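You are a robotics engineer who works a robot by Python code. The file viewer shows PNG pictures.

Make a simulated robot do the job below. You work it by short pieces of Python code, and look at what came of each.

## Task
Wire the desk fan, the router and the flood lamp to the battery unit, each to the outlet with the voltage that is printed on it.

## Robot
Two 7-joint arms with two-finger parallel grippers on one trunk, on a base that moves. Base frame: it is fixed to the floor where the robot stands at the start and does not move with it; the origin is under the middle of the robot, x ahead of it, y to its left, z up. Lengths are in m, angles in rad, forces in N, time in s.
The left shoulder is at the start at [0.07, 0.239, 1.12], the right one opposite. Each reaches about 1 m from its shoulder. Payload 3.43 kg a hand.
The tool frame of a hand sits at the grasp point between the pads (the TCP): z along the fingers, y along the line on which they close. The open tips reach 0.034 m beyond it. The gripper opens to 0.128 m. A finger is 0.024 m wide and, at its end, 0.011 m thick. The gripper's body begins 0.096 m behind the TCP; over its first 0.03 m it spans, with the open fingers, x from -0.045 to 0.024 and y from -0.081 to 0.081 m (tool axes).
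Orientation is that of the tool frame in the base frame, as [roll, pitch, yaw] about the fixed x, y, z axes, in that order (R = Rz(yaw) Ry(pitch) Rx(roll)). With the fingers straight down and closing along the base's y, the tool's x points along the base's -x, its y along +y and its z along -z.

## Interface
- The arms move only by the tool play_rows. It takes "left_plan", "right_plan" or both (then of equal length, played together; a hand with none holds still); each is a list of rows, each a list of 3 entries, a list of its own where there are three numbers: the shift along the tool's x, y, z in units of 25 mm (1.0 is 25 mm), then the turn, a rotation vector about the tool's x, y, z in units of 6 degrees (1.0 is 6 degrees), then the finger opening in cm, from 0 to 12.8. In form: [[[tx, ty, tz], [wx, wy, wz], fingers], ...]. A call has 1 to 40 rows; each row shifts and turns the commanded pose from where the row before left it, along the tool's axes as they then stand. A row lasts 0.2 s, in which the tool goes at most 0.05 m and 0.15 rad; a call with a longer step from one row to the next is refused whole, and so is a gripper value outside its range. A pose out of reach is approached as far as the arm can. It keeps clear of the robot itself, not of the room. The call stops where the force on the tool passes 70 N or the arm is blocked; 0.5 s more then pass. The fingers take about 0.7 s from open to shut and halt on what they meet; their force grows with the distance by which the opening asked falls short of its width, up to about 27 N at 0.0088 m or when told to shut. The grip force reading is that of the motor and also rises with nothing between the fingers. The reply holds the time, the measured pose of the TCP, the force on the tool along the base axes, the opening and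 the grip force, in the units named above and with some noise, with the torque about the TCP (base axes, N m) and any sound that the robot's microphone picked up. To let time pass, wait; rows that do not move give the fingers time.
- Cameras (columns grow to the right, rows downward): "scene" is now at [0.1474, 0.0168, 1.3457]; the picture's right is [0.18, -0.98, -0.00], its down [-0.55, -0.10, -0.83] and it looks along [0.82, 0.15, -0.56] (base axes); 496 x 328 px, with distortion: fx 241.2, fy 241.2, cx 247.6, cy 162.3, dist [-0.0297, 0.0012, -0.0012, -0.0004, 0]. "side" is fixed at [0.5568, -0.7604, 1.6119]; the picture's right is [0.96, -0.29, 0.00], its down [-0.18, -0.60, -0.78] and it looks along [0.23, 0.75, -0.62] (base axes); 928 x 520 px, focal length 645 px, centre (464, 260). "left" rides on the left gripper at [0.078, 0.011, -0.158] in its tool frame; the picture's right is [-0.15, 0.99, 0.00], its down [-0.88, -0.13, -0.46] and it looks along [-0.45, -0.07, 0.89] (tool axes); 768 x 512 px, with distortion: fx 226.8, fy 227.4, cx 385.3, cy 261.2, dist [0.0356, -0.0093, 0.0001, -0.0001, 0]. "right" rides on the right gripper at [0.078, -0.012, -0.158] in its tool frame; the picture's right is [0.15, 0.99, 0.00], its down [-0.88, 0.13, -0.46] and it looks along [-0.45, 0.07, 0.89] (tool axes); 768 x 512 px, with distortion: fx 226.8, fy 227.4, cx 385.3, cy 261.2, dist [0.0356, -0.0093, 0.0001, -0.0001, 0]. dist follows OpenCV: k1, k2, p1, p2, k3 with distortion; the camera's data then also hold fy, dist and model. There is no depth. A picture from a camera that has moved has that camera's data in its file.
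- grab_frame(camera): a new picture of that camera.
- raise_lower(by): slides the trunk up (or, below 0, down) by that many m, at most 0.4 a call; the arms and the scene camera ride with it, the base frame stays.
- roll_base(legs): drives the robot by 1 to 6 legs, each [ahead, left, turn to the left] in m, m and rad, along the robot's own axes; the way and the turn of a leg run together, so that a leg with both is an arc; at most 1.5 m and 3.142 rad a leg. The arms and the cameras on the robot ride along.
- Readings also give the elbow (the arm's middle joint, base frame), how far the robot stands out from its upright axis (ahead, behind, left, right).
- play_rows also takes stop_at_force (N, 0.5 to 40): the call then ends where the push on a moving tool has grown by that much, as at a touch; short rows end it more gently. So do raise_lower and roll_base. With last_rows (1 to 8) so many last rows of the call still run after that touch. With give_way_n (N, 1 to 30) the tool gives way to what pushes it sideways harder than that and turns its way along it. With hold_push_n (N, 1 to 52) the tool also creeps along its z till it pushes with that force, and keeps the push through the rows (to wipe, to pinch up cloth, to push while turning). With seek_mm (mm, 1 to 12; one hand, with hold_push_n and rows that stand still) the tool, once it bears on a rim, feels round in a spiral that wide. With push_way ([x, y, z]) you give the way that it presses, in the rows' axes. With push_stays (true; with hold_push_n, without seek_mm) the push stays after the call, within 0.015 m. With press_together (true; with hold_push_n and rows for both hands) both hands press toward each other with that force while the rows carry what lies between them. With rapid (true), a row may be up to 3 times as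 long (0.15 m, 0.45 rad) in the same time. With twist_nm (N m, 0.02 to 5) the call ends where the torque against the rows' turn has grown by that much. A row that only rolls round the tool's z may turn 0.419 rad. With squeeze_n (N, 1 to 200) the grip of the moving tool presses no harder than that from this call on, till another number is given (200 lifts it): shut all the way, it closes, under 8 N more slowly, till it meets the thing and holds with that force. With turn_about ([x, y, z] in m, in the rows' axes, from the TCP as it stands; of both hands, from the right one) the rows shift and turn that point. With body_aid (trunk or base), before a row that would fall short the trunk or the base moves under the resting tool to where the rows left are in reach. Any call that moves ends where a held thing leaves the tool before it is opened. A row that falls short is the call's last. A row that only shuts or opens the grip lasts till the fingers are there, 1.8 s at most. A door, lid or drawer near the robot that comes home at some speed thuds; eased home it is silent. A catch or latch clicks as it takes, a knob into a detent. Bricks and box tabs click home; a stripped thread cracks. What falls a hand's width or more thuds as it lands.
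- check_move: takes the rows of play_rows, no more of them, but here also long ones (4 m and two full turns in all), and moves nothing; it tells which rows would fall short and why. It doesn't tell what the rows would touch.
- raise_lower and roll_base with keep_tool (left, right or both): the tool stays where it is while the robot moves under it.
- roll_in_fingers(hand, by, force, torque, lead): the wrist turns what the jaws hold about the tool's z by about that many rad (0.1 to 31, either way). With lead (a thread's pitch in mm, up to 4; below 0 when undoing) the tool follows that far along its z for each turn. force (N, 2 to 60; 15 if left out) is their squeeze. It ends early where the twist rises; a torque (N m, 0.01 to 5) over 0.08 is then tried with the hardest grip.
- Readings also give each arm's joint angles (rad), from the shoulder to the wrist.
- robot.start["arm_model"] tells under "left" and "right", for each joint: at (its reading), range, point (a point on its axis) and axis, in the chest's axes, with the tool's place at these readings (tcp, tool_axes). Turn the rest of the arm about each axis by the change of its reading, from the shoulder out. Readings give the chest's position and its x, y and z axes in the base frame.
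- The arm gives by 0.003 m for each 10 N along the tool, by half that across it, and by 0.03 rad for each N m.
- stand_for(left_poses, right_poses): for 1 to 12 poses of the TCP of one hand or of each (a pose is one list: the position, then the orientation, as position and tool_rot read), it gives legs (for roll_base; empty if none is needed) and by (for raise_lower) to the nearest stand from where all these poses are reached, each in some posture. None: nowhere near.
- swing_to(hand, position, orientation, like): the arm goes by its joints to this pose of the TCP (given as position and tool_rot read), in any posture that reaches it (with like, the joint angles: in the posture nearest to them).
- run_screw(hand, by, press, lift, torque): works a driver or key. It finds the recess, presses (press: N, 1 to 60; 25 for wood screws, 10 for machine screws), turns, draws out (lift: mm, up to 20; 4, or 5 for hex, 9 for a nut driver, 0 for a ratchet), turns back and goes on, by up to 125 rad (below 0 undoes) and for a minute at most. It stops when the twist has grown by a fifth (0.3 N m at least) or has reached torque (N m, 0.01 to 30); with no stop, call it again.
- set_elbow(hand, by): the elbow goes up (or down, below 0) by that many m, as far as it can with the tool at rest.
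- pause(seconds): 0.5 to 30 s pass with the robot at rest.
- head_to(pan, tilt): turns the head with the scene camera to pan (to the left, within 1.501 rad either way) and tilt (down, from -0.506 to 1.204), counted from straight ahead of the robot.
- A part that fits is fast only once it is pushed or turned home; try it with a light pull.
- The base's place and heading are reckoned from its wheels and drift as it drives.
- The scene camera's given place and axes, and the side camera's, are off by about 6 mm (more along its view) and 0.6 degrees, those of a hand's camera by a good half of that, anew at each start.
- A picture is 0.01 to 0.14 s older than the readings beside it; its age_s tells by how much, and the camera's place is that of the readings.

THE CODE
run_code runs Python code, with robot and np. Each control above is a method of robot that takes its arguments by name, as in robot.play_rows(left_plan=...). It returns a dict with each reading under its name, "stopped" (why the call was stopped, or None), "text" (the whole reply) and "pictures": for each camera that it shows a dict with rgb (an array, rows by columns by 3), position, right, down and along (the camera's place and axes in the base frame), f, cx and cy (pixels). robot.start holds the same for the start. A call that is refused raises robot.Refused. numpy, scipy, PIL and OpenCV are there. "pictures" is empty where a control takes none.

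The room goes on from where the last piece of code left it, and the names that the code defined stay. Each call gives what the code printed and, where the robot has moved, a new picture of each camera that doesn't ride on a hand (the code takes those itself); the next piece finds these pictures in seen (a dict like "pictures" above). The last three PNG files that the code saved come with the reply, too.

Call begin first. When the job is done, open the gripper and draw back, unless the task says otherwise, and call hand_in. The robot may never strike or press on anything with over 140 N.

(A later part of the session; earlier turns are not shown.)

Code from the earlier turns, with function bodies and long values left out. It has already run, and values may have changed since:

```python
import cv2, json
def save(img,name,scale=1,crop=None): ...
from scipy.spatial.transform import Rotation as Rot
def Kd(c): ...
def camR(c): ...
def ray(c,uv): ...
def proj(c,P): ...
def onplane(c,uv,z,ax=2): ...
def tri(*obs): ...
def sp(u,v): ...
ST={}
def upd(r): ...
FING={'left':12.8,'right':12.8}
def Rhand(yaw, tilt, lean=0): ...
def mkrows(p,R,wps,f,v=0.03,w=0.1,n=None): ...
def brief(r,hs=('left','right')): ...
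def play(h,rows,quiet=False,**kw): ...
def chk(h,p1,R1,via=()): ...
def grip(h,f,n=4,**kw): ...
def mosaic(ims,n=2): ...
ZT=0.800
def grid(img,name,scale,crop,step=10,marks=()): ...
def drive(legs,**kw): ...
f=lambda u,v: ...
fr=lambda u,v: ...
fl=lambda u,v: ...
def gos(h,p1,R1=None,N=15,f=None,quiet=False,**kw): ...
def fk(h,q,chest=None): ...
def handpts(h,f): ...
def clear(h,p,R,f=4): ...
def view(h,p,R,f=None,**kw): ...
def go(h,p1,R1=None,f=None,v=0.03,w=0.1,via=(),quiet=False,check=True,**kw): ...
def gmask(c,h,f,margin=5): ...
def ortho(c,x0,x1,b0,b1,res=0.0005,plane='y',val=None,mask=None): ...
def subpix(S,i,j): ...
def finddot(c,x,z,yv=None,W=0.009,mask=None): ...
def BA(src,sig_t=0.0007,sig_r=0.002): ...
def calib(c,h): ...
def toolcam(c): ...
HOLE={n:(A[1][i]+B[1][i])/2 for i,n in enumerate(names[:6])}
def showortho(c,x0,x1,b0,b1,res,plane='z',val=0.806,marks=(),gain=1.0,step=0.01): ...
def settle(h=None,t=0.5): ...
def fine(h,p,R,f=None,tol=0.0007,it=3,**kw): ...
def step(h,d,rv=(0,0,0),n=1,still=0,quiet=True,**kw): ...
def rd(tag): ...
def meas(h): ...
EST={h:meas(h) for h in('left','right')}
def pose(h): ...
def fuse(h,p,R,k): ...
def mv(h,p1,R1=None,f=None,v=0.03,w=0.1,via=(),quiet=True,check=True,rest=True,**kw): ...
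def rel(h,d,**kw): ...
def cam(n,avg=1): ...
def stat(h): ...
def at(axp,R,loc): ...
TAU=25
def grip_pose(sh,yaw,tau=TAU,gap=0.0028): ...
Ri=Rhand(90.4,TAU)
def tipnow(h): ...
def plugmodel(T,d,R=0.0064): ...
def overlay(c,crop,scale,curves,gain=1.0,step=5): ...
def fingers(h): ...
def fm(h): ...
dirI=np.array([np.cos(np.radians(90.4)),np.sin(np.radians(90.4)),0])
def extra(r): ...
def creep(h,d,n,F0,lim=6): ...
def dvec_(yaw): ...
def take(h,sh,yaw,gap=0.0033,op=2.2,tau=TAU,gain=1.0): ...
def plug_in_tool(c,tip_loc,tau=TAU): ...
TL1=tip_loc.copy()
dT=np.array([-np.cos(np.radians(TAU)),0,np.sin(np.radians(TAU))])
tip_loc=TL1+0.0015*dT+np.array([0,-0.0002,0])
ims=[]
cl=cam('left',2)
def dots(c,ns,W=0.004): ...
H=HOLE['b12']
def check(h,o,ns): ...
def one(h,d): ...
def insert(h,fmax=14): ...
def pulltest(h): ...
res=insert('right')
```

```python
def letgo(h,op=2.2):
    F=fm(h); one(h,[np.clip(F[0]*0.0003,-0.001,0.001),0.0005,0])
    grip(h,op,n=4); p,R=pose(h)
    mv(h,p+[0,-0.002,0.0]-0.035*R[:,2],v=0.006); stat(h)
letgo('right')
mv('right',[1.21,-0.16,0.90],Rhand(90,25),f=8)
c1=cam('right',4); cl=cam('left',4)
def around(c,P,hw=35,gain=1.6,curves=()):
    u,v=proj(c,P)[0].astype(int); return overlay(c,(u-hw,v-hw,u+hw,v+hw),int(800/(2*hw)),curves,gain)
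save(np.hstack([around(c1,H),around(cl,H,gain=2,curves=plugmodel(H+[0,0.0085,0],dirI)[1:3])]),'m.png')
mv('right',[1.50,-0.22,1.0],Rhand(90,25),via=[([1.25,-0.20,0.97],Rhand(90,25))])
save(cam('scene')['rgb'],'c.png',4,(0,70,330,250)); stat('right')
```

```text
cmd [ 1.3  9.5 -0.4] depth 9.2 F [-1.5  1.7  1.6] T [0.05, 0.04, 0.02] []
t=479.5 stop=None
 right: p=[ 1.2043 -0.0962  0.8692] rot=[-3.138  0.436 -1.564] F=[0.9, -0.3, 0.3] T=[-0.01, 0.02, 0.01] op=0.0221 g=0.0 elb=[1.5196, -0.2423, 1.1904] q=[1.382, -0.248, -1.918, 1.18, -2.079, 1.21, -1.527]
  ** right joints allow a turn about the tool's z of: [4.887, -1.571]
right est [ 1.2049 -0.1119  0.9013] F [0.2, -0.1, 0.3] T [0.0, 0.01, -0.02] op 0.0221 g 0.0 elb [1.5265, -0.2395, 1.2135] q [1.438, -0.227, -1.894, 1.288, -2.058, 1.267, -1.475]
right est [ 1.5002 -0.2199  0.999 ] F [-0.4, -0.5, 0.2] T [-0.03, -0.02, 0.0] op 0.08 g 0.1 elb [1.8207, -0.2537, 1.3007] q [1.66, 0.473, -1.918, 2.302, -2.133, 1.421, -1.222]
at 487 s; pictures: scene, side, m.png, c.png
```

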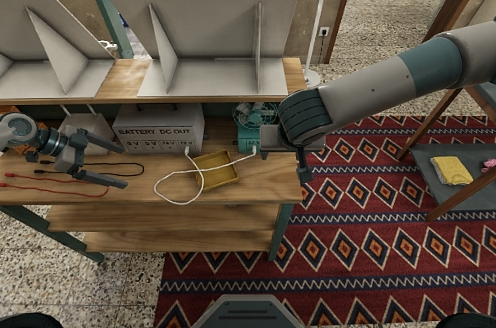

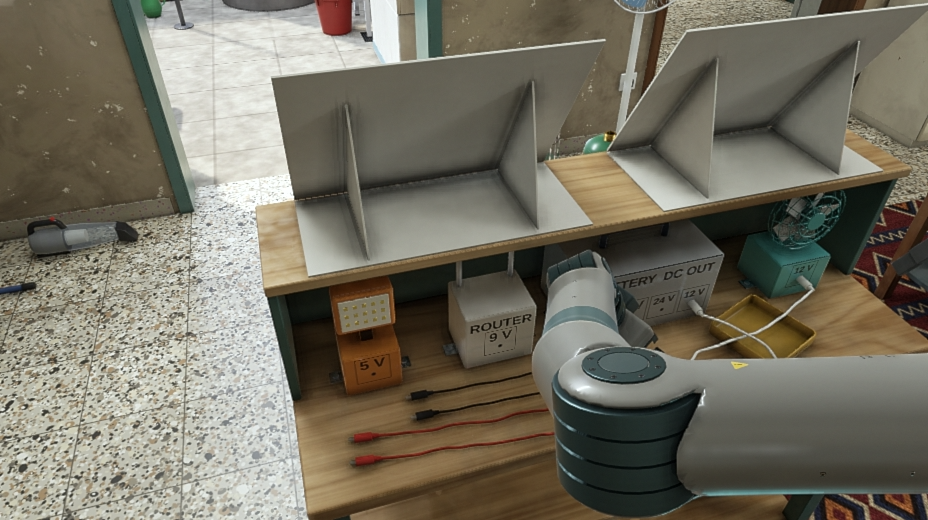

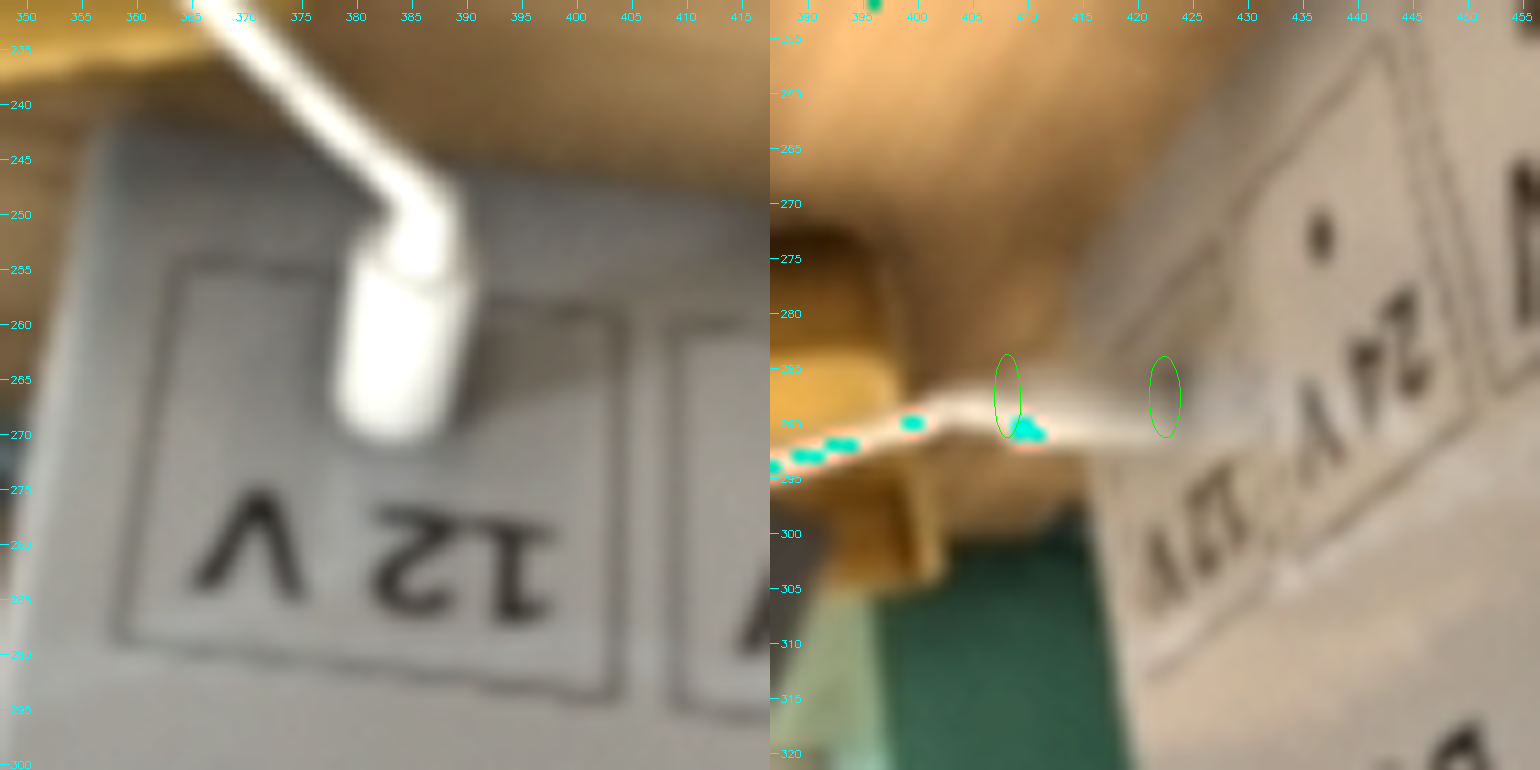

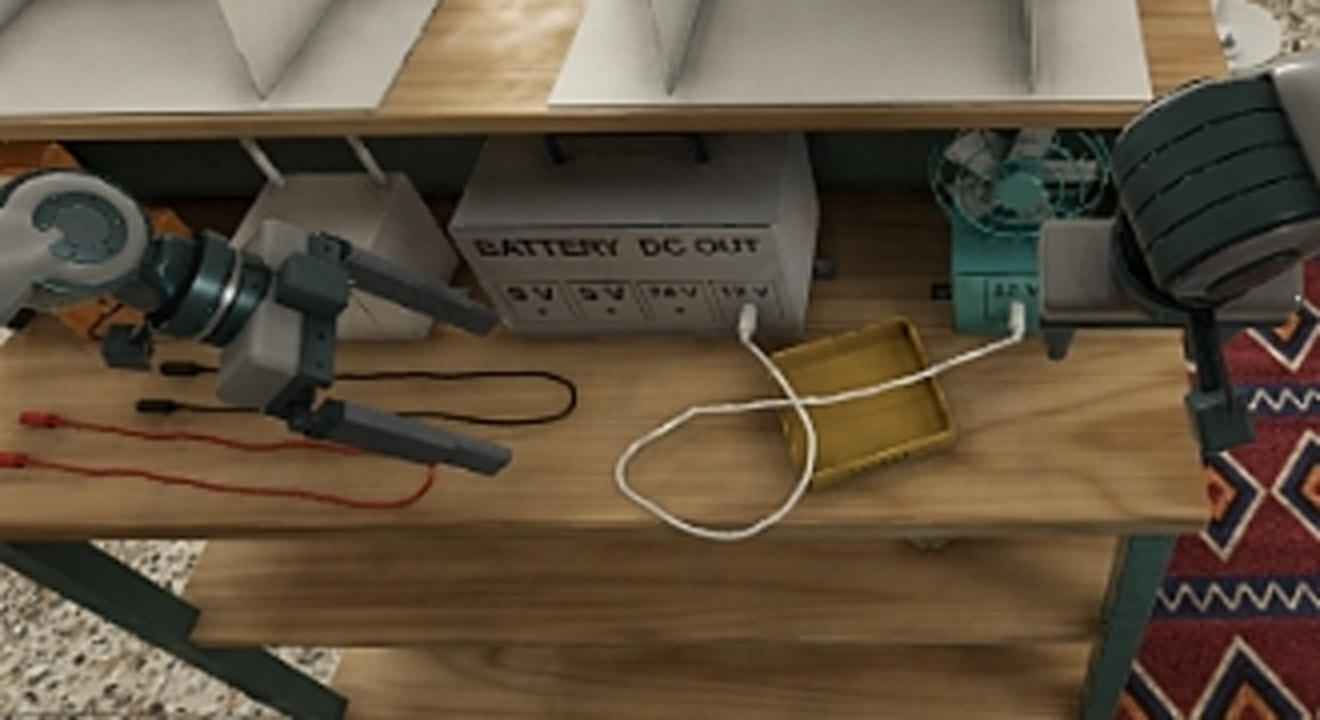

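```python
mv('left',[1.02,-0.23,1.0],Rhand(60,25),f=8)
r=drive([[0.02,0.57,0]])
settle(); EST={h:meas(h) for h in('left','right')}
s1=cam('scene'); save(s1['rgb'],'c.png',2.5)
c=cam('right',2); save(showortho(c,0.5,1.2,-0.28,0.0,0.0005,step=0.05),'m.png')
```

```text
t=494.4 stop=None
 left: p=[ 0.4373 -0.2074  0.9994] rot=[-3.141  0.441 -2.093] F=[-1.2, -0.1, -0.7] T=[0.02, -0.02, 0.0] op=0.0795 g=0.0 elb=[0.17, -0.5323, 1.2594] q=[1.367, 1.438, -1.55, 2.281, 1.271, -1.051, 0.384]
 right: p=[ 0.9157 -0.1981  0.9986] rot=[-3.136  0.44  -1.569] F=[-0.3, 0.9, 0.5] T=[-0.04, -0.02, 0.02] op=0.08 g=0.0 elb=[1.2456, -0.2353, 1.3067] q=[1.667, 0.497, -1.918, 2.346, -2.145, 1.431, -1.204]
[0.8279, -0.6922, 1.562] [0.528, 0.301, 0.748, 0.479]
at 495 s; pictures: scene, side, c.png, m.png
```

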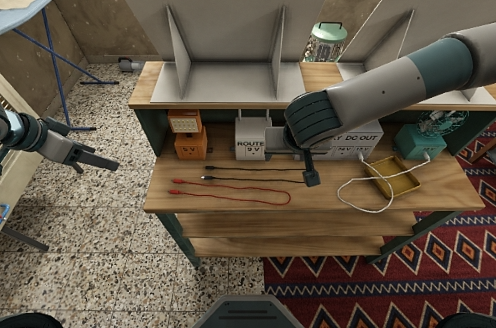

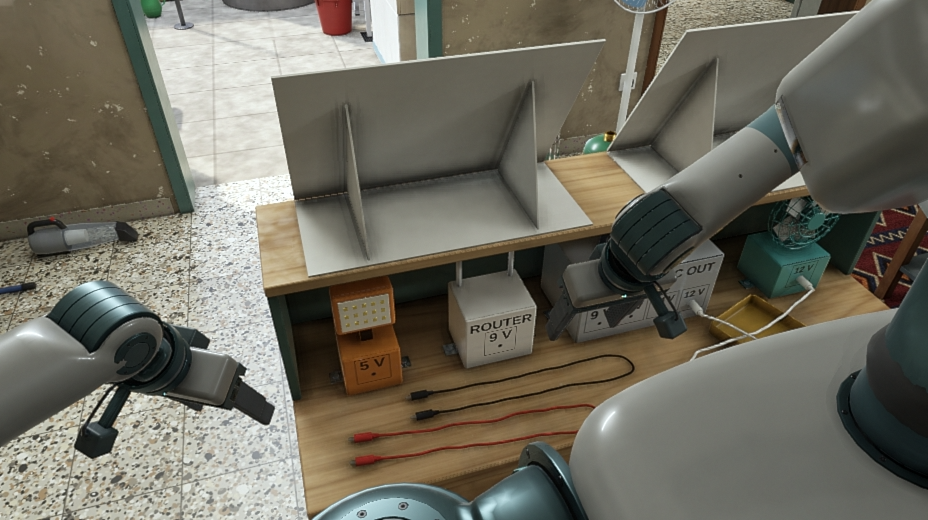

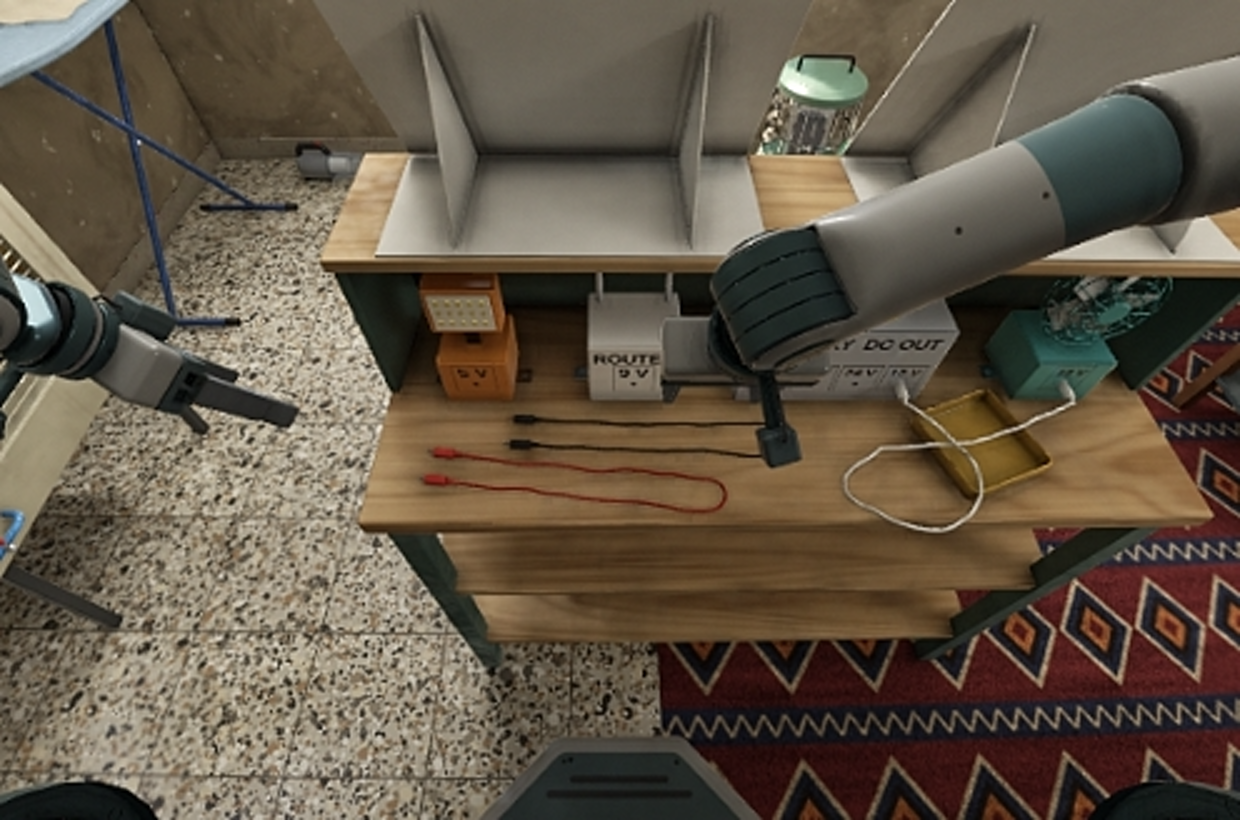

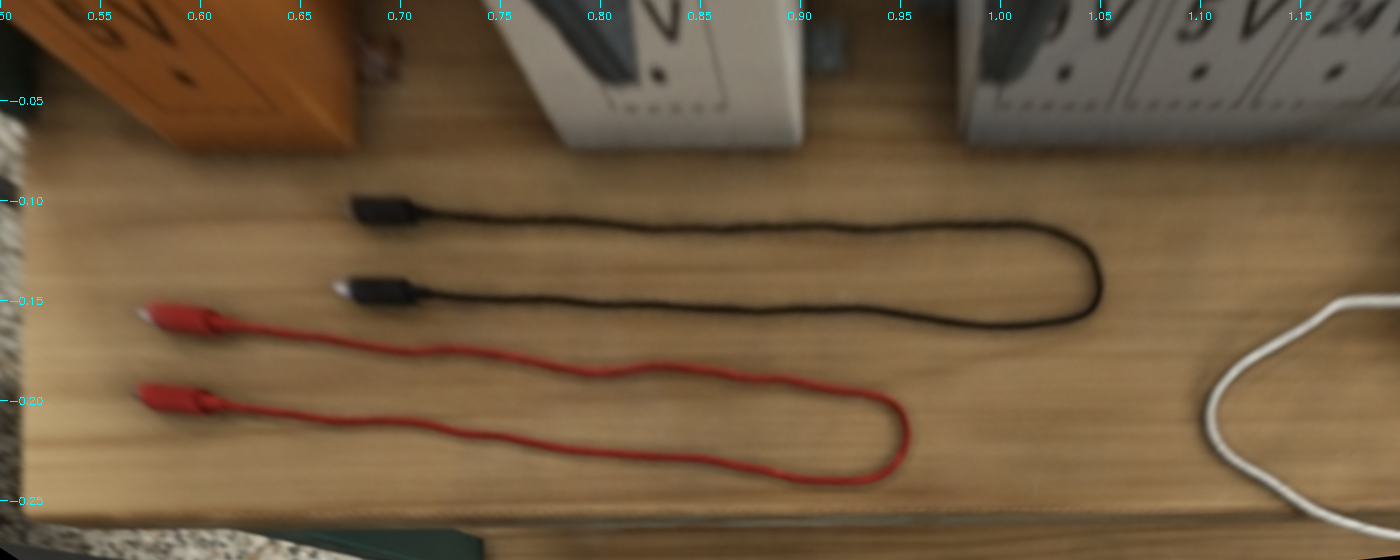

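```python
HOLE0=dict(HOLE); HOLE['lamp']=np.array([0.633,-0.073,0.8408])
for n in HOLE: HOLE[n]=HOLE[n]+([0,-0.003,0] if n!='lamp' else 0)
W2=[]
for p,R in [([1.05,-0.135,0.885],Rhand(90,35)),([1.0,-0.15,0.91],Rhand(80,50)),([0.93,-0.14,0.89],Rhand(100,35)),([0.84,-0.135,0.885],Rhand(90,35)),([0.77,-0.15,0.91],Rhand(115,45)),([0.70,-0.14,0.89],Rhand(100,35)),([0.635,-0.14,0.885],Rhand(100,35))]:
    cl_=clear('right',np.array(p),R,10); assert cl_['fing_y']>0.01 and cl_['body_y']>0.02,cl_
    mv('right',p,R,f=10); W2.append(cam('right',2)); print(ST['right_elbow'],ST['right_joint angles'],dots(W2[-1],['lamp','rout','b9','b5','b24'],W=0.008))
def trihole(n,Ws,W=0.008):
    ob=[]
    for c in Ws:
        Hh=HOLE[n]; uv=proj(c,Hh)[0]
        if not(10<uv[0]<758 and 10<uv[1]<500) or np.linalg.norm(c['position']-Hh)>0.42: continue
        d=finddot(c,Hh[0],Hh[2],Hh[1],W=W)
        if d: ob.append((c,d[0]))
    return tri(*ob)
for n in ['lamp','rout','b9','b5','b24']:
    P,e=trihole(n,W2); print(n,P,np.round(np.array(e)*1000,1))
```

```text
[1.353, -0.3068, 1.2378] [1.489, 0.784, -2.145, 2.194, -2.688, 1.168, -1.321] {'lamp': array([-3.08,  0.  ,  0.86]), 'rout': array([-1.79,  0.  ,  1.21]), 'b9': array([-3.16,  0.  ,  0.64]), 'b5': array([-3.49,  0.  ,  0.56])}
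[1.2652, -0.2441, 1.2213] [1.477, 0.524, -2.246, 2.29, -2.876, 1.63, -0.876] {'rout': array([-1.76,  0.  , -0.39]), 'b9': array([-2.8 ,  0.  , -0.27]), 'b24': array([-3.37,  0.  , -0.39])}
[1.2558, -0.236, 1.2483] [1.548, 0.506, -2.19, 2.183, -2.649, 1.187, -1.232] {'lamp': array([-2.3 ,  0.  , -0.05]), 'b5': array([-4.32,  0.  ,  1.14]), 'b24': array([-4.98,  0.  ,  1.26])}
[1.1495, -0.2036, 1.2221] [1.473, 0.253, -2.068, 2.04, -2.505, 1.391, -1.087] {'lamp': array([-0.09,  0.  ,  1.23]), 'rout': array([-2.5 ,  0.  ,  1.49]), 'b9': array([-4.96,  0.  ,  0.95]), 'b5': array([-5.38,  0.  ,  0.83]), 'b24': array([-5.89,  0.  ,  0.68])}
[1.1334, -0.1998, 1.2339] [1.51, 0.213, -2.138, 2.105, -2.791, 1.241, -1.236] {'rout': array([-3.55,  0.  , -0.22])}
[1.0394, -0.1994, 1.2155] [1.459, -0.007, -2.005, 1.824, -2.424, 1.33, -1.218] {'rout': array([-3.91,  0.  ,  0.4 ])}
  dev mm [-3.4087  0.5171 -0.2073]
[0.9748, -0.2073, 1.2043] [1.429, -0.152, -1.981, 1.648, -2.379, 1.321, -1.255] {'lamp': array([-2.84,  0.  , -0.56]), 'rout': array([-4.16,  0.  ,  0.18])}
lamp [ 0.6297 -0.0702  0.8395] [0.8 0.8]
rout [ 0.84   -0.0714  0.8405] [0.8 0.8 1.  0.8 0.1 0.3]
b9 [ 1.02   -0.0696  0.8403] [0.4 0.7 0.4]
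b5 [ 1.0797 -0.069   0.8405] [0.2 0.2 0. ]
b24 [ 1.1417 -0.0668  0.8392] [0.5 0.6 0.2]
at 508 s; pictures: scene, side
```

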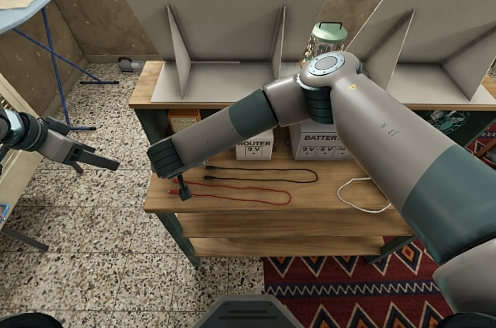

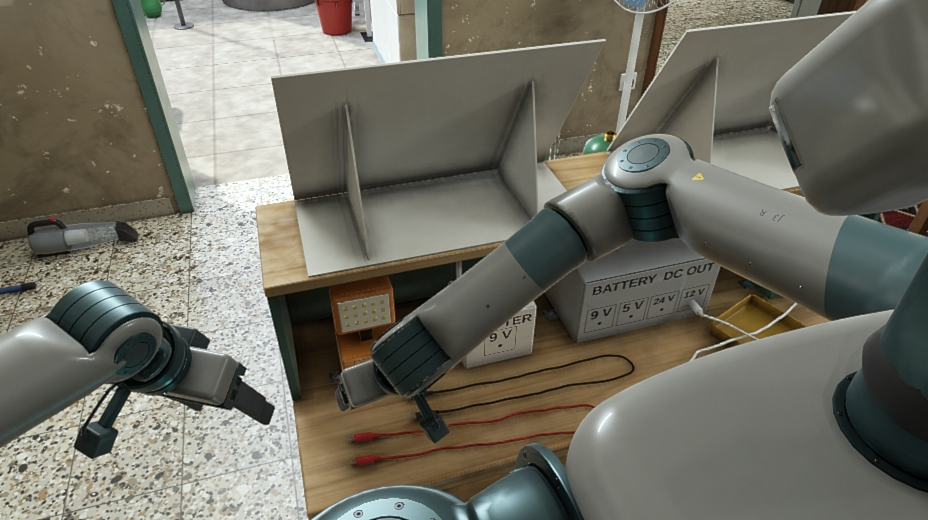

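```python
HOLE.update(lamp=np.array([0.630,-0.0728,0.8406]),rout=np.array([0.840,-0.0713,0.8406]),b9=np.array([1.020,-0.0698,0.8406]),b5=np.array([1.080,-0.0693,0.8406]),b24=np.array([1.140,-0.0688,0.8406]),b12=np.array([1.200,-0.0683,0.8406]))
YF=-0.072
mv('right',[0.70,-0.20,0.90],Rhand(100,20),f=2.2); stat('right')
def ik(h,p,R,q0,iters=200):
    q=np.array(q0,float)
    for i in range(iters):
        pp,RR,pts,axs=fk(h,q); e=np.r_[p-pp,Rot.from_matrix(R@RR.T).as_rotvec()*0.3]
        J=np.vstack([np.cross(axs,pp-pts).T,axs.T*0.3]); dq=J.T@np.linalg.solve(J@J.T+1e-4*np.eye(6),e); q+=np.clip(dq,-0.1,0.1)
        if np.linalg.norm(e)<1e-5: break
    return q,fk(h,q)[2][3]
for yaw,tilt,lean in[(178,0,-12),(178,10,-12),(178,25,-10),(170,25,0),(120,25,0)]:
    R=Rhand(yaw,tilt,lean); p=np.array([0.69,-0.146,0.8064])-0.0316*R[:,2]
    print((yaw,tilt,lean),ik('right',p,R,ST['right_joint angles']),clear('right',p,R,2.2)); chk('right',p+[0,0,0.03],R)
```

```text
right est [ 0.7005 -0.2     0.9007] F [0.6, 0.4, 0.1] T [0.0, -0.01, 0.0] op 0.0223 g 0.0 elb [1.0443, -0.1958, 1.2235] q [1.473, 0.002, -1.908, 1.869, -2.126, 1.346, -1.314]
(178, 0, -12) (array([ 1.7268, -0.2947, -2.4243,  1.5105, -1.5678,  0.7245, -2.858 ]), array([ 0.9105, -0.2314,  1.3211])) {'fing_y': np.float64(0.0516), 'fing_z': np.float64(-0.0005), 'body_y': np.float64(0.0127), 'body_z': np.float64(0.114)}
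every row is in reach
(178, 10, -12) (array([ 1.8788, -0.4226, -2.7095,  1.6183, -1.6916,  0.2282, -2.5477]), array([ 0.8666, -0.2583,  1.3704])) {'fing_y': np.float64(0.052), 'fing_z': np.float64(-0.0025), 'body_y': np.float64(0.0147), 'body_z': np.float64(0.107)}
every row is in reach
(178, 25, -10) (array([ 1.7189, -0.0918, -2.5076,  1.6899, -2.327 ,  0.27  , -2.2762]), array([ 0.9971, -0.2105,  1.3205])) {'fing_y': np.float64(0.0504), 'fing_z': np.float64(-0.0046), 'body_y': np.float64(0.008), 'body_z': np.float64(0.0934)}
every row is in reach
(170, 25, 0) (array([ 1.8153, -0.2552, -2.7259,  1.6123, -1.6373, -0.0547, -2.585 ]), array([ 0.9343, -0.2283,  1.3535])) {'fing_y': np.float64(0.0456), 'fing_z': np.float64(-0.0008), 'body_y': np.float64(-0.0108), 'body_z': np.float64(0.1094)}
every row is in reach
(120, 25, 0) (array([ 1.4197,  0.0394, -2.0509,  1.7387, -2.3048,  1.0286, -1.6419]), array([ 1.0449, -0.2116,  1.2048])) {'fing_y': np.float64(0.0527), 'fing_z': np.float64(-0.0008), 'body_y': np.float64(0.0373), 'body_z': np.float64(0.1094)}
every row is in reach
at 510 s; pictures: scene, side
```

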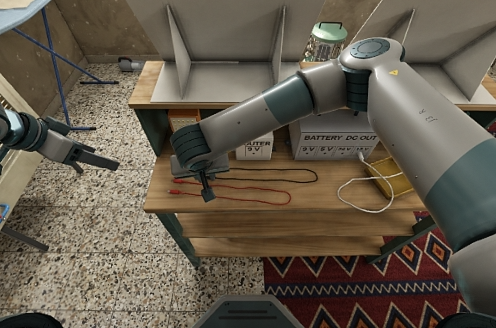

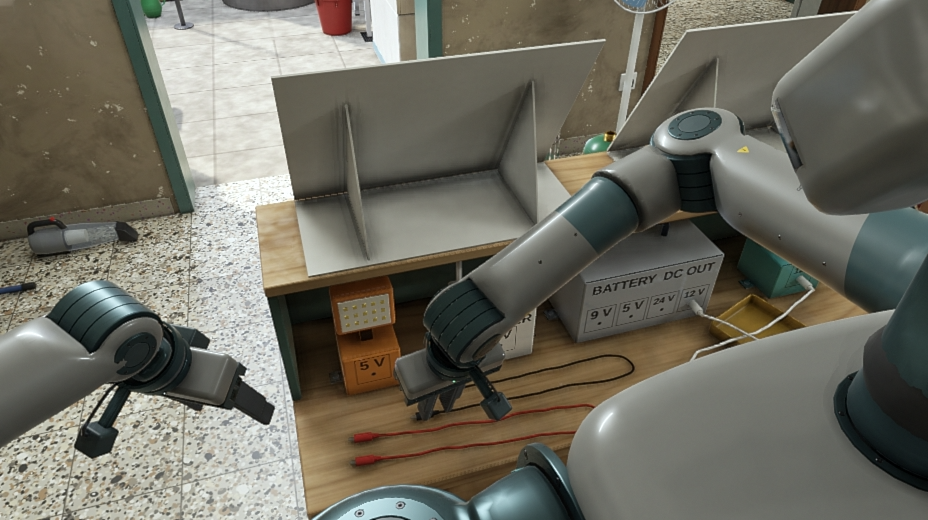

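```python
def pinchpose(ax,yaw,lean,tilt=0,d=0.0024):
    R=Rhand(yaw,tilt,lean); return np.array([ax[0],ax[1],ZT+0.0064])-(0.034-d)*R[:,2],R
pg,Rg=pinchpose((0.688,-0.1435),177,-12)
mv('right',[0.69,-0.19,0.89],Rg); stat('right')
mv('right',pg-0.025*Rg[:,2],Rg,v=0.01); stat('right')
c=cam('right',3)
save(showortho(c,0.63,0.77,-0.21,-0.07,0.0002,marks=[(0.688,-0.1435)],gain=1.4),'m.png')
```

```text
right est [ 0.6896 -0.1894  0.8897] F [-0.4, -0.7, -0.2] T [0.0, 0.0, 0.03] op 0.0223 g 0.0 elb [1.0004, -0.2032, 1.2748] q [1.606, -0.105, -2.049, 1.693, -1.808, 1.141, -2.768]
right est [ 0.6874 -0.1551  0.8616] F [0.8, 0.6, 0.3] T [0.01, -0.02, 0.01] op 0.0223 g 0.1 elb [0.9958, -0.2021, 1.2521] q [1.552, -0.112, -2.075, 1.555, -1.805, 1.101, -2.887]
at 517 s; pictures: scene, side, m.png
```

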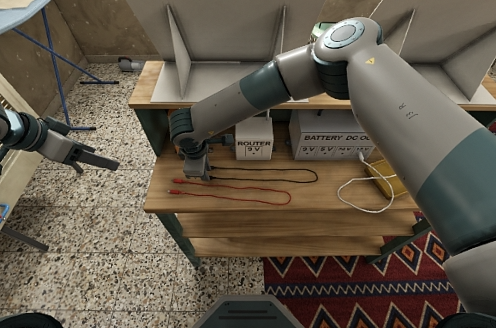

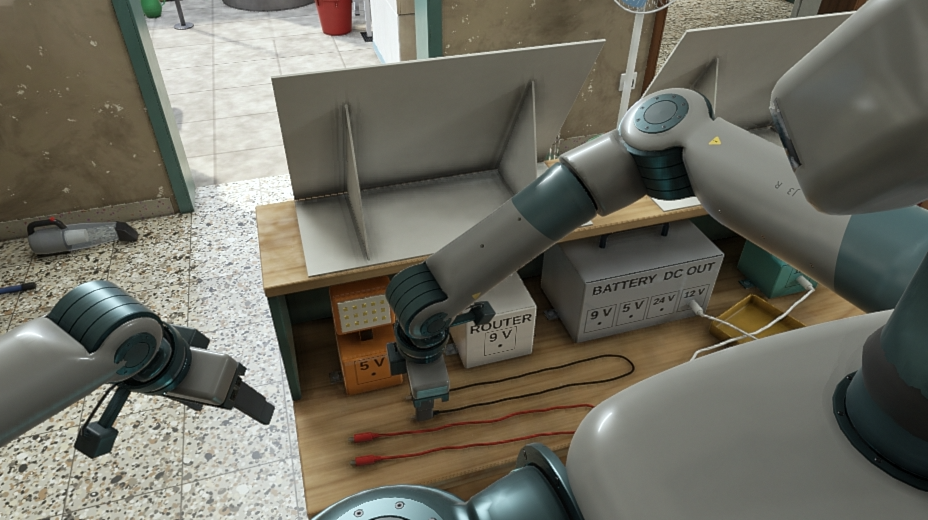

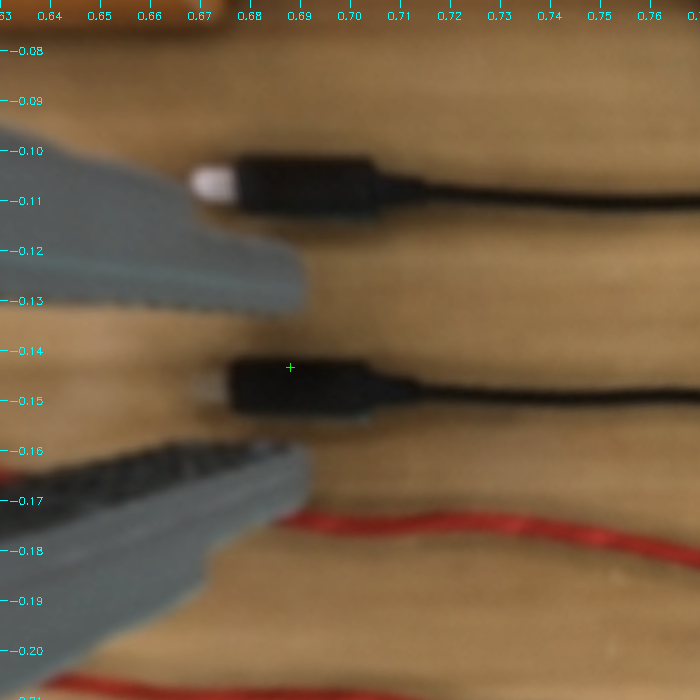

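```python
def pinch(h,ax,yaw,lean,op=2.1,gain=1.4):
    pg,Rg=pinchpose(ax,yaw,lean); print(clear(h,pg,Rg,op)); ax3=np.array([ax[0],ax[1],ZT+0.0064])
    box=(ax[0]-0.045,ax[0]+0.045,ax[1]-0.045,ax[1]+0.045); ims=[]
    mv(h,pg-0.014*Rg[:,2],Rg,f=op,v=0.008)
    ims.append(showortho(cam(h,2),*box,0.0002,marks=[ax],gain=gain)[:450,:450])
    mv(h,pg+0.006*Rg[:,2],Rg,v=0.001,stop_at_force=2.5); stat(h); print('aim',pg)
    ims.append(showortho(cam(h,2),*box,0.0002,marks=[ax],gain=gain)[:450,:450])
    grip(h,0,n=5)
    ims.append(showortho(cam(h,2),*box,0.0002,marks=[ax],gain=gain)[:450,:450])
    save(np.hstack(ims),'m.png'); p,R=pose(h); return R.T@(ax3-p)
loc=pinch('right',(0.690,-0.1478),178.5,-12)
```

```text
{'fing_y': np.float64(0.054), 'fing_z': np.float64(-0.0004), 'body_y': np.float64(0.0149), 'body_z': np.float64(0.114)}
t=521.1 stop=stopped in row 13 (right hand): the force on the tool changed by as much as was asked; the commanded pose now lies on the row's line, as far along as the tool got
 right: p=[ 0.6895 -0.1552  0.8406] rot=[-2.933 -0.001 -0.032] F=[0.6, 0.6, 0.4] T=[-0.03, -0.03, 0.03] op=0.0207 g=0.1 elb=[0.9928, -0.2005, 1.2386] q=[1.522, -0.115, -2.1, 1.539, -1.84, 1.077, -2.894]
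  ** right joints allow a turn about the tool's z of: [6.283, -0.175] | stopped in row 13 (right hand): the force on the tool changed by as much as was asked; the commanded pose now lies on the row's line, as far along as the tool got
right est [ 0.6888 -0.1552  0.8413] F [-0.2, 0.2, 0.2] T [-0.03, 0.0, 0.01] op 0.0207 g 0.1 elb [0.9913, -0.2001, 1.242] q [1.522, -0.115, -2.1, 1.539, -1.84, 1.077, -2.894]
aim [ 0.6898 -0.1544  0.8373]
t=523.0 stop=None
 right: p=[ 0.6886 -0.1587  0.8454] rot=[-2.929  0.001 -0.032] F=[0.5, -0.7, 10.8] T=[0.02, 0.01, -0.02] op=0.0 g=21.0 elb=[0.9921, -0.1991, 1.2449] q=[1.527, -0.115, -2.096, 1.546, -1.84, 1.079, -2.889]
  ** right joints allow a turn about the tool's z of: [6.283, -0.175]
at 523 s; pictures: scene, side, m.png
```

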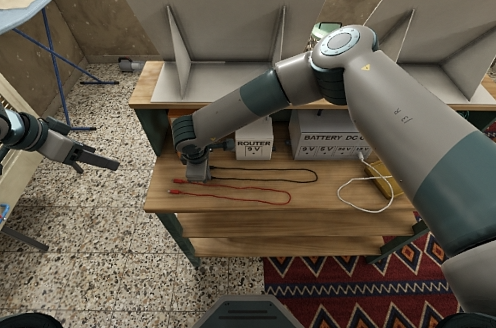

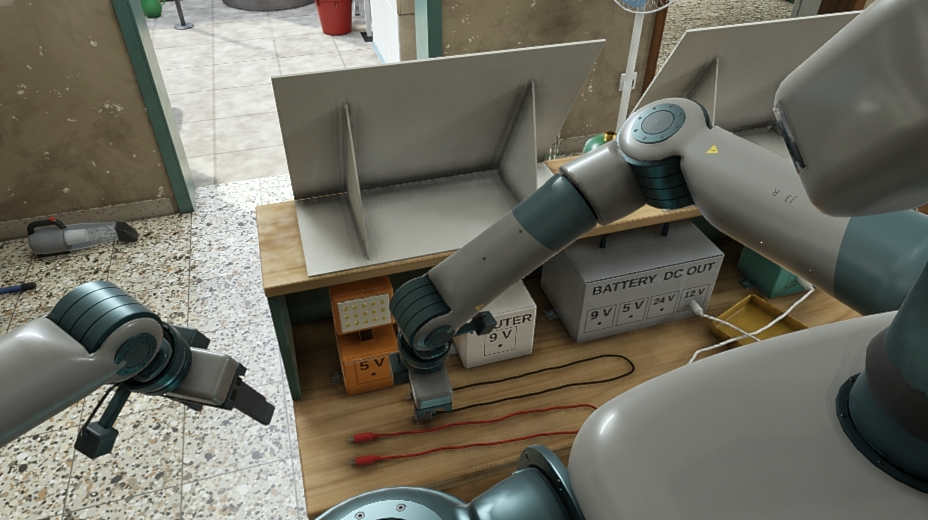

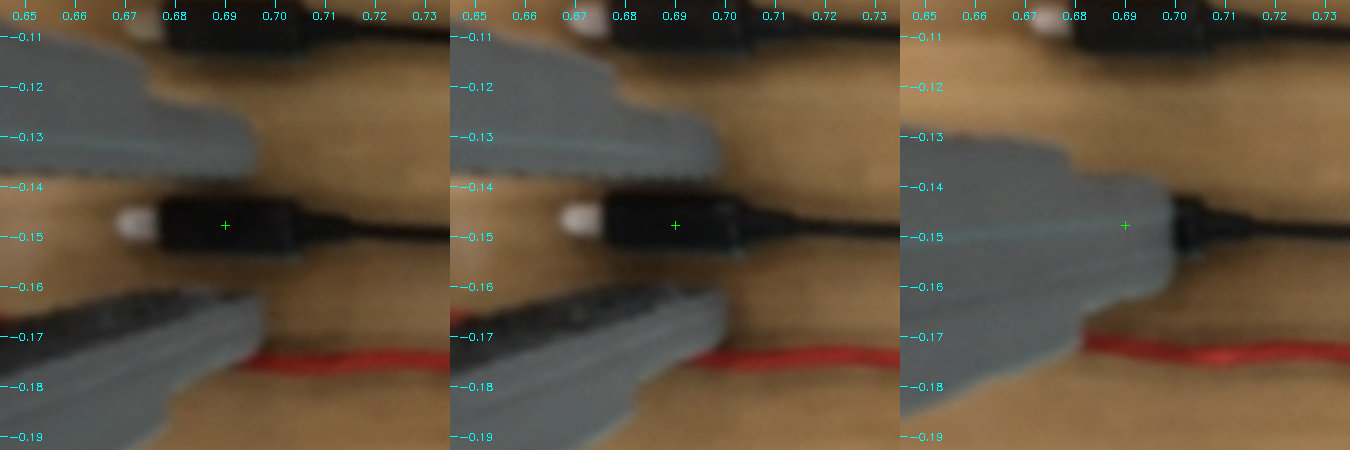

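```python
p,R=pose('right'); mv('right',p-0.018*R[:,2],v=0.006)
grip('right',1.9,n=4)
def pinch1(h,ax,yaw,lean,op=2.1,gain=1.4):
    pg,Rg=pinchpose(ax,yaw,lean); print(clear(h,pg,Rg,op))
    box=(ax[0]-0.045,ax[0]+0.045,ax[1]-0.045,ax[1]+0.045); ims=[]
    mv(h,pg-0.014*Rg[:,2],Rg,f=op,v=0.008)
    ims.append(showortho(cam(h,2),*box,0.0002,marks=[ax],gain=gain)[:450,:450])
    mv(h,pg+0.006*Rg[:,2],Rg,v=0.001,stop_at_force=2.5); stat(h); print('aim',pg)
    ims.append(showortho(cam(h,2),*box,0.0002,marks=[ax],gain=gain)[:450,:450])
    p,R=pose(h); ok=abs(p[2]-pg[2])<0.0018
    if ok:
        grip(h,0,n=5); ims.append(showortho(cam(h,2),*box,0.0002,marks=[ax],gain=gain)[:450,:450])
    else: print('too high, not closing')
    save(np.hstack(ims),'m.png'); return R.T@(np.array([ax[0],ax[1],ZT+0.0064])-p)
loc=pinch1('right',(0.690,-0.1458),178.5,-10,op=1.9)
```

```text
t=525.8 stop=None
 right: p=[ 0.6902 -0.1591  0.8588] rot=[-2.931  0.005 -0.033] F=[0.5, 0.6, -0.2] T=[0.0, -0.01, 0.02] op=0.019 g=0.0 elb=[0.9972, -0.2003, 1.2536] q=[1.55, -0.105, -2.082, 1.578, -1.831, 1.087, -2.88]
  ** right joints allow a turn about the tool's z of: [6.283, -0.175]
{'fing_y': np.float64(0.0519), 'fing_z': np.float64(0.0005), 'body_y': np.float64(0.008), 'body_z': np.float64(0.1176)}
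t=531.0 stop=stopped in row 17 (right hand): the force on the tool changed by as much as was asked; the commanded pose now lies on the row's line, as far along as the tool got
 right: p=[ 0.6913 -0.1517  0.8372] rot=[-2.969  0.002 -0.022] F=[-0.2, 0.3, -0.1] T=[-0.02, -0.02, -0.02] op=0.019 g=0.0 elb=[0.9989, -0.2033, 1.2365] q=[1.51, -0.105, -2.089, 1.508, -1.799, 1.066, -2.958]
  ** right joints allow a turn about the tool's z of: [6.283, 0.0] | stopped in row 17 (right hand): the force on the tool changed by as much as was asked; the commanded pose now lies on the row's line, as far along as the tool got
right est [ 0.6911 -0.1513  0.8375] F [0.5, 0.4, -0.9] T [0.01, 0.04, 0.03] op 0.019 g 0.1 elb [0.9989, -0.2033, 1.2365] q [1.51, -0.105, -2.089, 1.508, -1.801, 1.066, -2.958]
aim [ 0.6899 -0.1513  0.8375]
t=533.5 stop=None
 right: p=[ 0.6925 -0.152   0.8365] rot=[-2.967  0.004 -0.022] F=[-0.6, -0.5, 1.4] T=[0.01, 0.04, -0.03] op=0.0118 g=26.8 elb=[0.9989, -0.2033, 1.2365] q=[1.51, -0.105, -2.091, 1.51, -1.803, 1.065, -2.957]
  ** right joints allow a turn about the tool's z of: [6.283, 0.0]
at 533 s; pictures: scene, side, m.png
```

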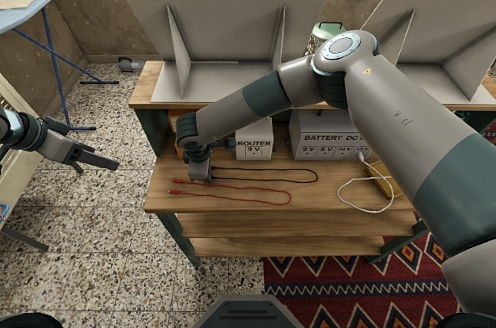

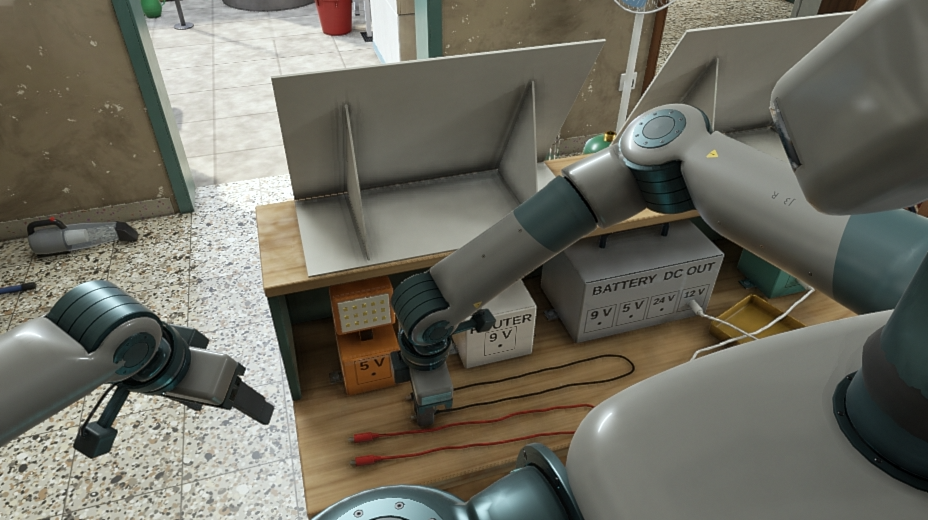

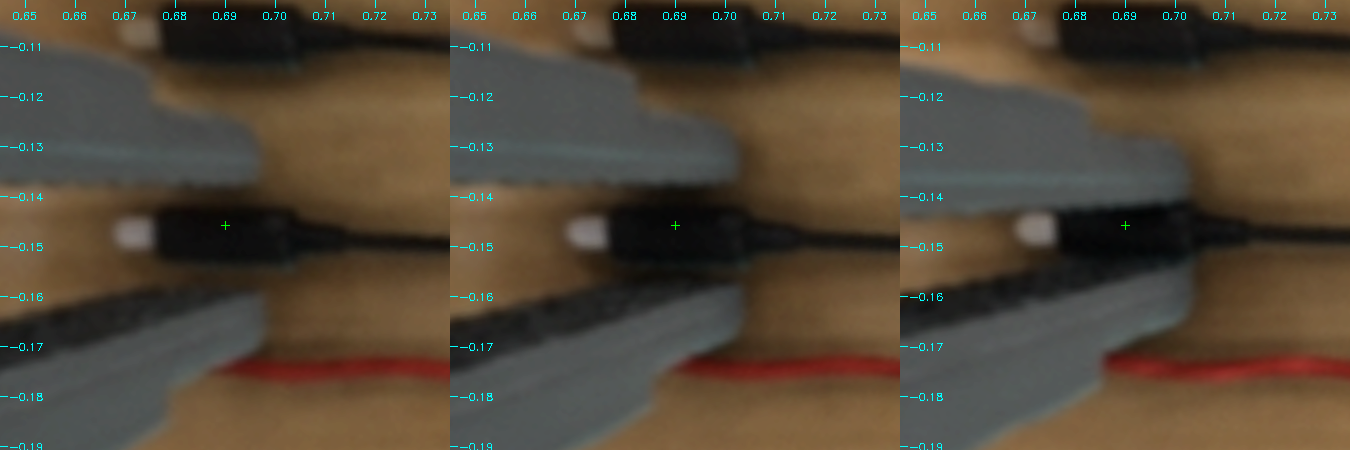

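```python
def replace(h,wps,loc,lean,look=True,gain=1.4):
    p,R=pose(h); via=[(p+[0,0,0.008],R)]
    for (x,y,yaw) in wps:
        R=Rhand(yaw,0,lean); via.append((at([x,y,ZT+0.0064+0.008],R,loc),R)); cl_=clear(h,*via[-1],1.3); assert cl_['body_y']>0.005,cl_
    mv(h,*via[-1],via=via[:-1],v=0.008,w=0.07)
    rel(h,[0,0,-0.013],v=0.001,stop_at_force=2.5)
    grip(h,2.0,n=4)
    p,R=pose(h); mv(h,p-0.03*R[:,2],v=0.008)
    d=dvec_(yaw); mv(h,np.array([x,y,0.875])-0.022*d,Rhand(yaw,20),f=2.4)
    c=cam(h,3); save(showortho(c,x-0.06,x+0.06,y-0.06,y+0.06,0.00015,gain=gain),'m.png'); stat(h); return c
c=replace('right',[(0.695,-0.16,170),(0.715,-0.16,135),(0.735,-0.146,100)],loc,-10)
```

```text
t=541.5 stop=stopped in row 10 (right hand): the force on the tool changed by as much as was asked; the commanded pose now lies on the row's line, as far along as the tool got
 right: p=[ 0.7313 -0.1462  0.8371] rot=[-2.962 -0.001 -1.398] F=[1.0, 0.5, -0.4] T=[0.0, -0.01, -0.01] op=0.0118 g=27.1 elb=[1.0058, -0.2023, 1.2101] q=[1.447, -0.087, -2.0, 1.381, -1.66, 1.299, -1.801]
  ** right joints allow a turn about the tool's z of: [5.236, -1.222] | stopped in row 10 (right hand): the force on the tool changed by as much as was asked; the commanded pose now lies on the row's line, as far along as the tool got
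t=543.2 stop=None
 right: p=[ 0.7314 -0.146   0.8368] rot=[-2.962  0.    -1.398] F=[-0.5, 0.1, -0.3] T=[-0.01, 0.01, -0.02] op=0.0198 g=0.1 elb=[1.0058, -0.2023, 1.2101] q=[1.447, -0.087, -2.002, 1.381, -1.662, 1.299, -1.799]
  ** right joints allow a turn about the tool's z of: [5.236, -1.222]
right est [ 0.7385 -0.1686  0.8754] F [-0.2, 0.0, 0.1] T [0.01, -0.02, -0.01] op 0.0236 g 0.0 elb [1.0633, -0.1921, 1.2405] q [1.529, 0.052, -2.042, 1.845, -2.128, 1.178, -1.316]
at 547 s; pictures: scene, side, m.png
```

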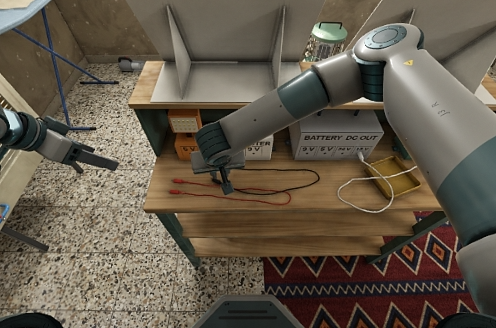

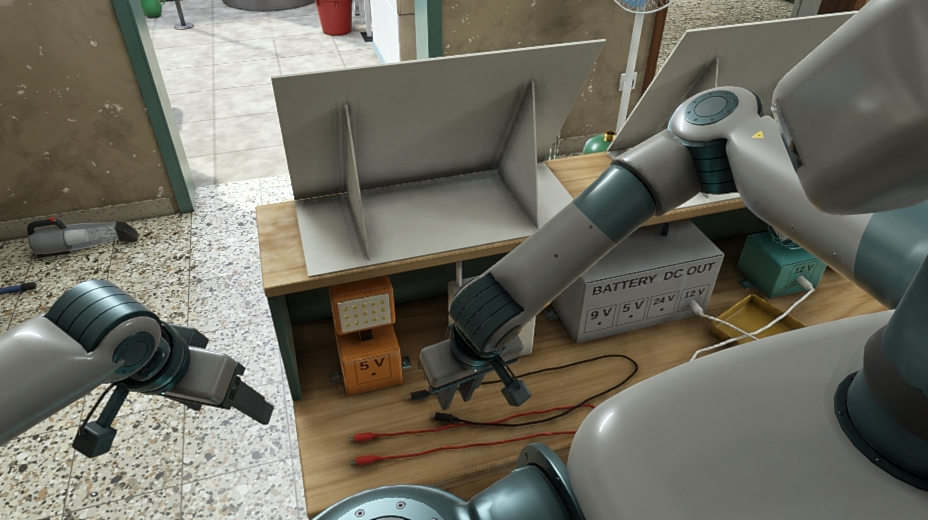

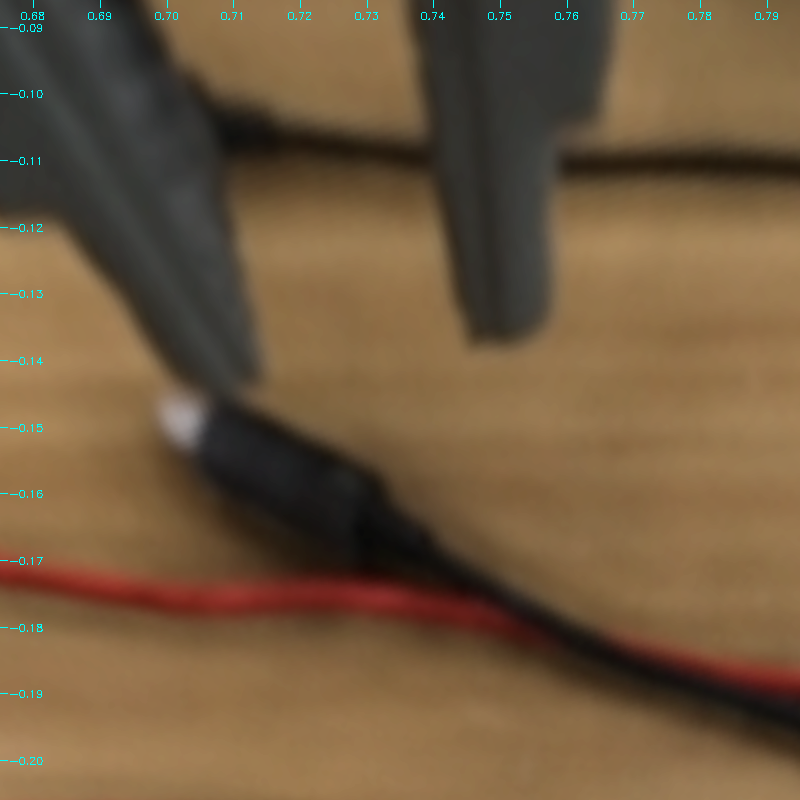

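```python
def corner_pose(x,y,z,yaw=90,tau=25):
    R=Rhand(yaw,tau); return np.array([x,y,z])-R@np.array([0.012,0,0.034]),R
def rake(h,x,y0,y1,x1=None,yaw=90,tau=25):
    p,R=corner_pose(x,y0,ZT+0.03,yaw,tau); print(clear(h,p,R,0))
    mv(h,p,R,f=0,v=0.012); grip(h,0,n=2,quiet=True)
    p,R=corner_pose(x,y0,ZT-0.003,yaw,tau); mv(h,p,R,v=0.0015,stop_at_force=2.5); print('corner z',(pose(h)[0]+R@np.array([0.012,0,0.034])))
    rel(h,[0,0,0.0008],v=0.001)
    rel(h,[(x1 or x)-x,y1-y0,0],v=0.003,stop_at_force=5)
    rel(h,[0,0.004,0],v=0.003); rel(h,[0,0.004,0.035],v=0.008)
rake('right',0.674,-0.162,-0.192)
mv('right',[0.735,-0.17,0.878],Rhand(150,20),f=2.4)
c=cam('right',3); save(showortho(c,0.64,0.80,-0.23,-0.09,0.0002,gain=1.4),'m.png'); stat('right')
```

```text
{'fing_y': np.float64(0.0682), 'fing_z': np.float64(0.03), 'body_y': np.float64(0.0865), 'body_z': np.float64(0.1402)}
t=554.1 stop=stopped in row 22 (right hand): the force on the tool changed by as much as was asked; the commanded pose now lies on the row's line, as far along as the tool got
 right: p=[ 0.675  -0.1653  0.8359] rot=[-3.134  0.438 -1.565] F=[0.2, 0.8, 0.2] T=[0.04, -0.02, -0.02] op=0.0002 g=21.0 elb=[0.9798, -0.2096, 1.2005] q=[1.426, -0.14, -2.058, 1.632, -2.199, 1.267, -1.134]
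  ** right joints allow a turn about the tool's z of: [4.712, -2.094] | stopped in row 22 (right hand): the force on the tool changed by as much as was asked; the commanded pose now lies on the row's line, as far along as the tool got
corner z [ 0.6749 -0.1618  0.8003]
right est [ 0.7345 -0.1699  0.8786] F [0.3, -0.1, -0.2] T [0.01, -0.03, -0.04] op 0.0243 g 0.0 elb [1.0906, -0.1941, 1.2906] q [1.656, 0.112, -2.196, 1.843, -1.998, 0.693, -2.222]
at 565 s; pictures: scene, side, m.png
```

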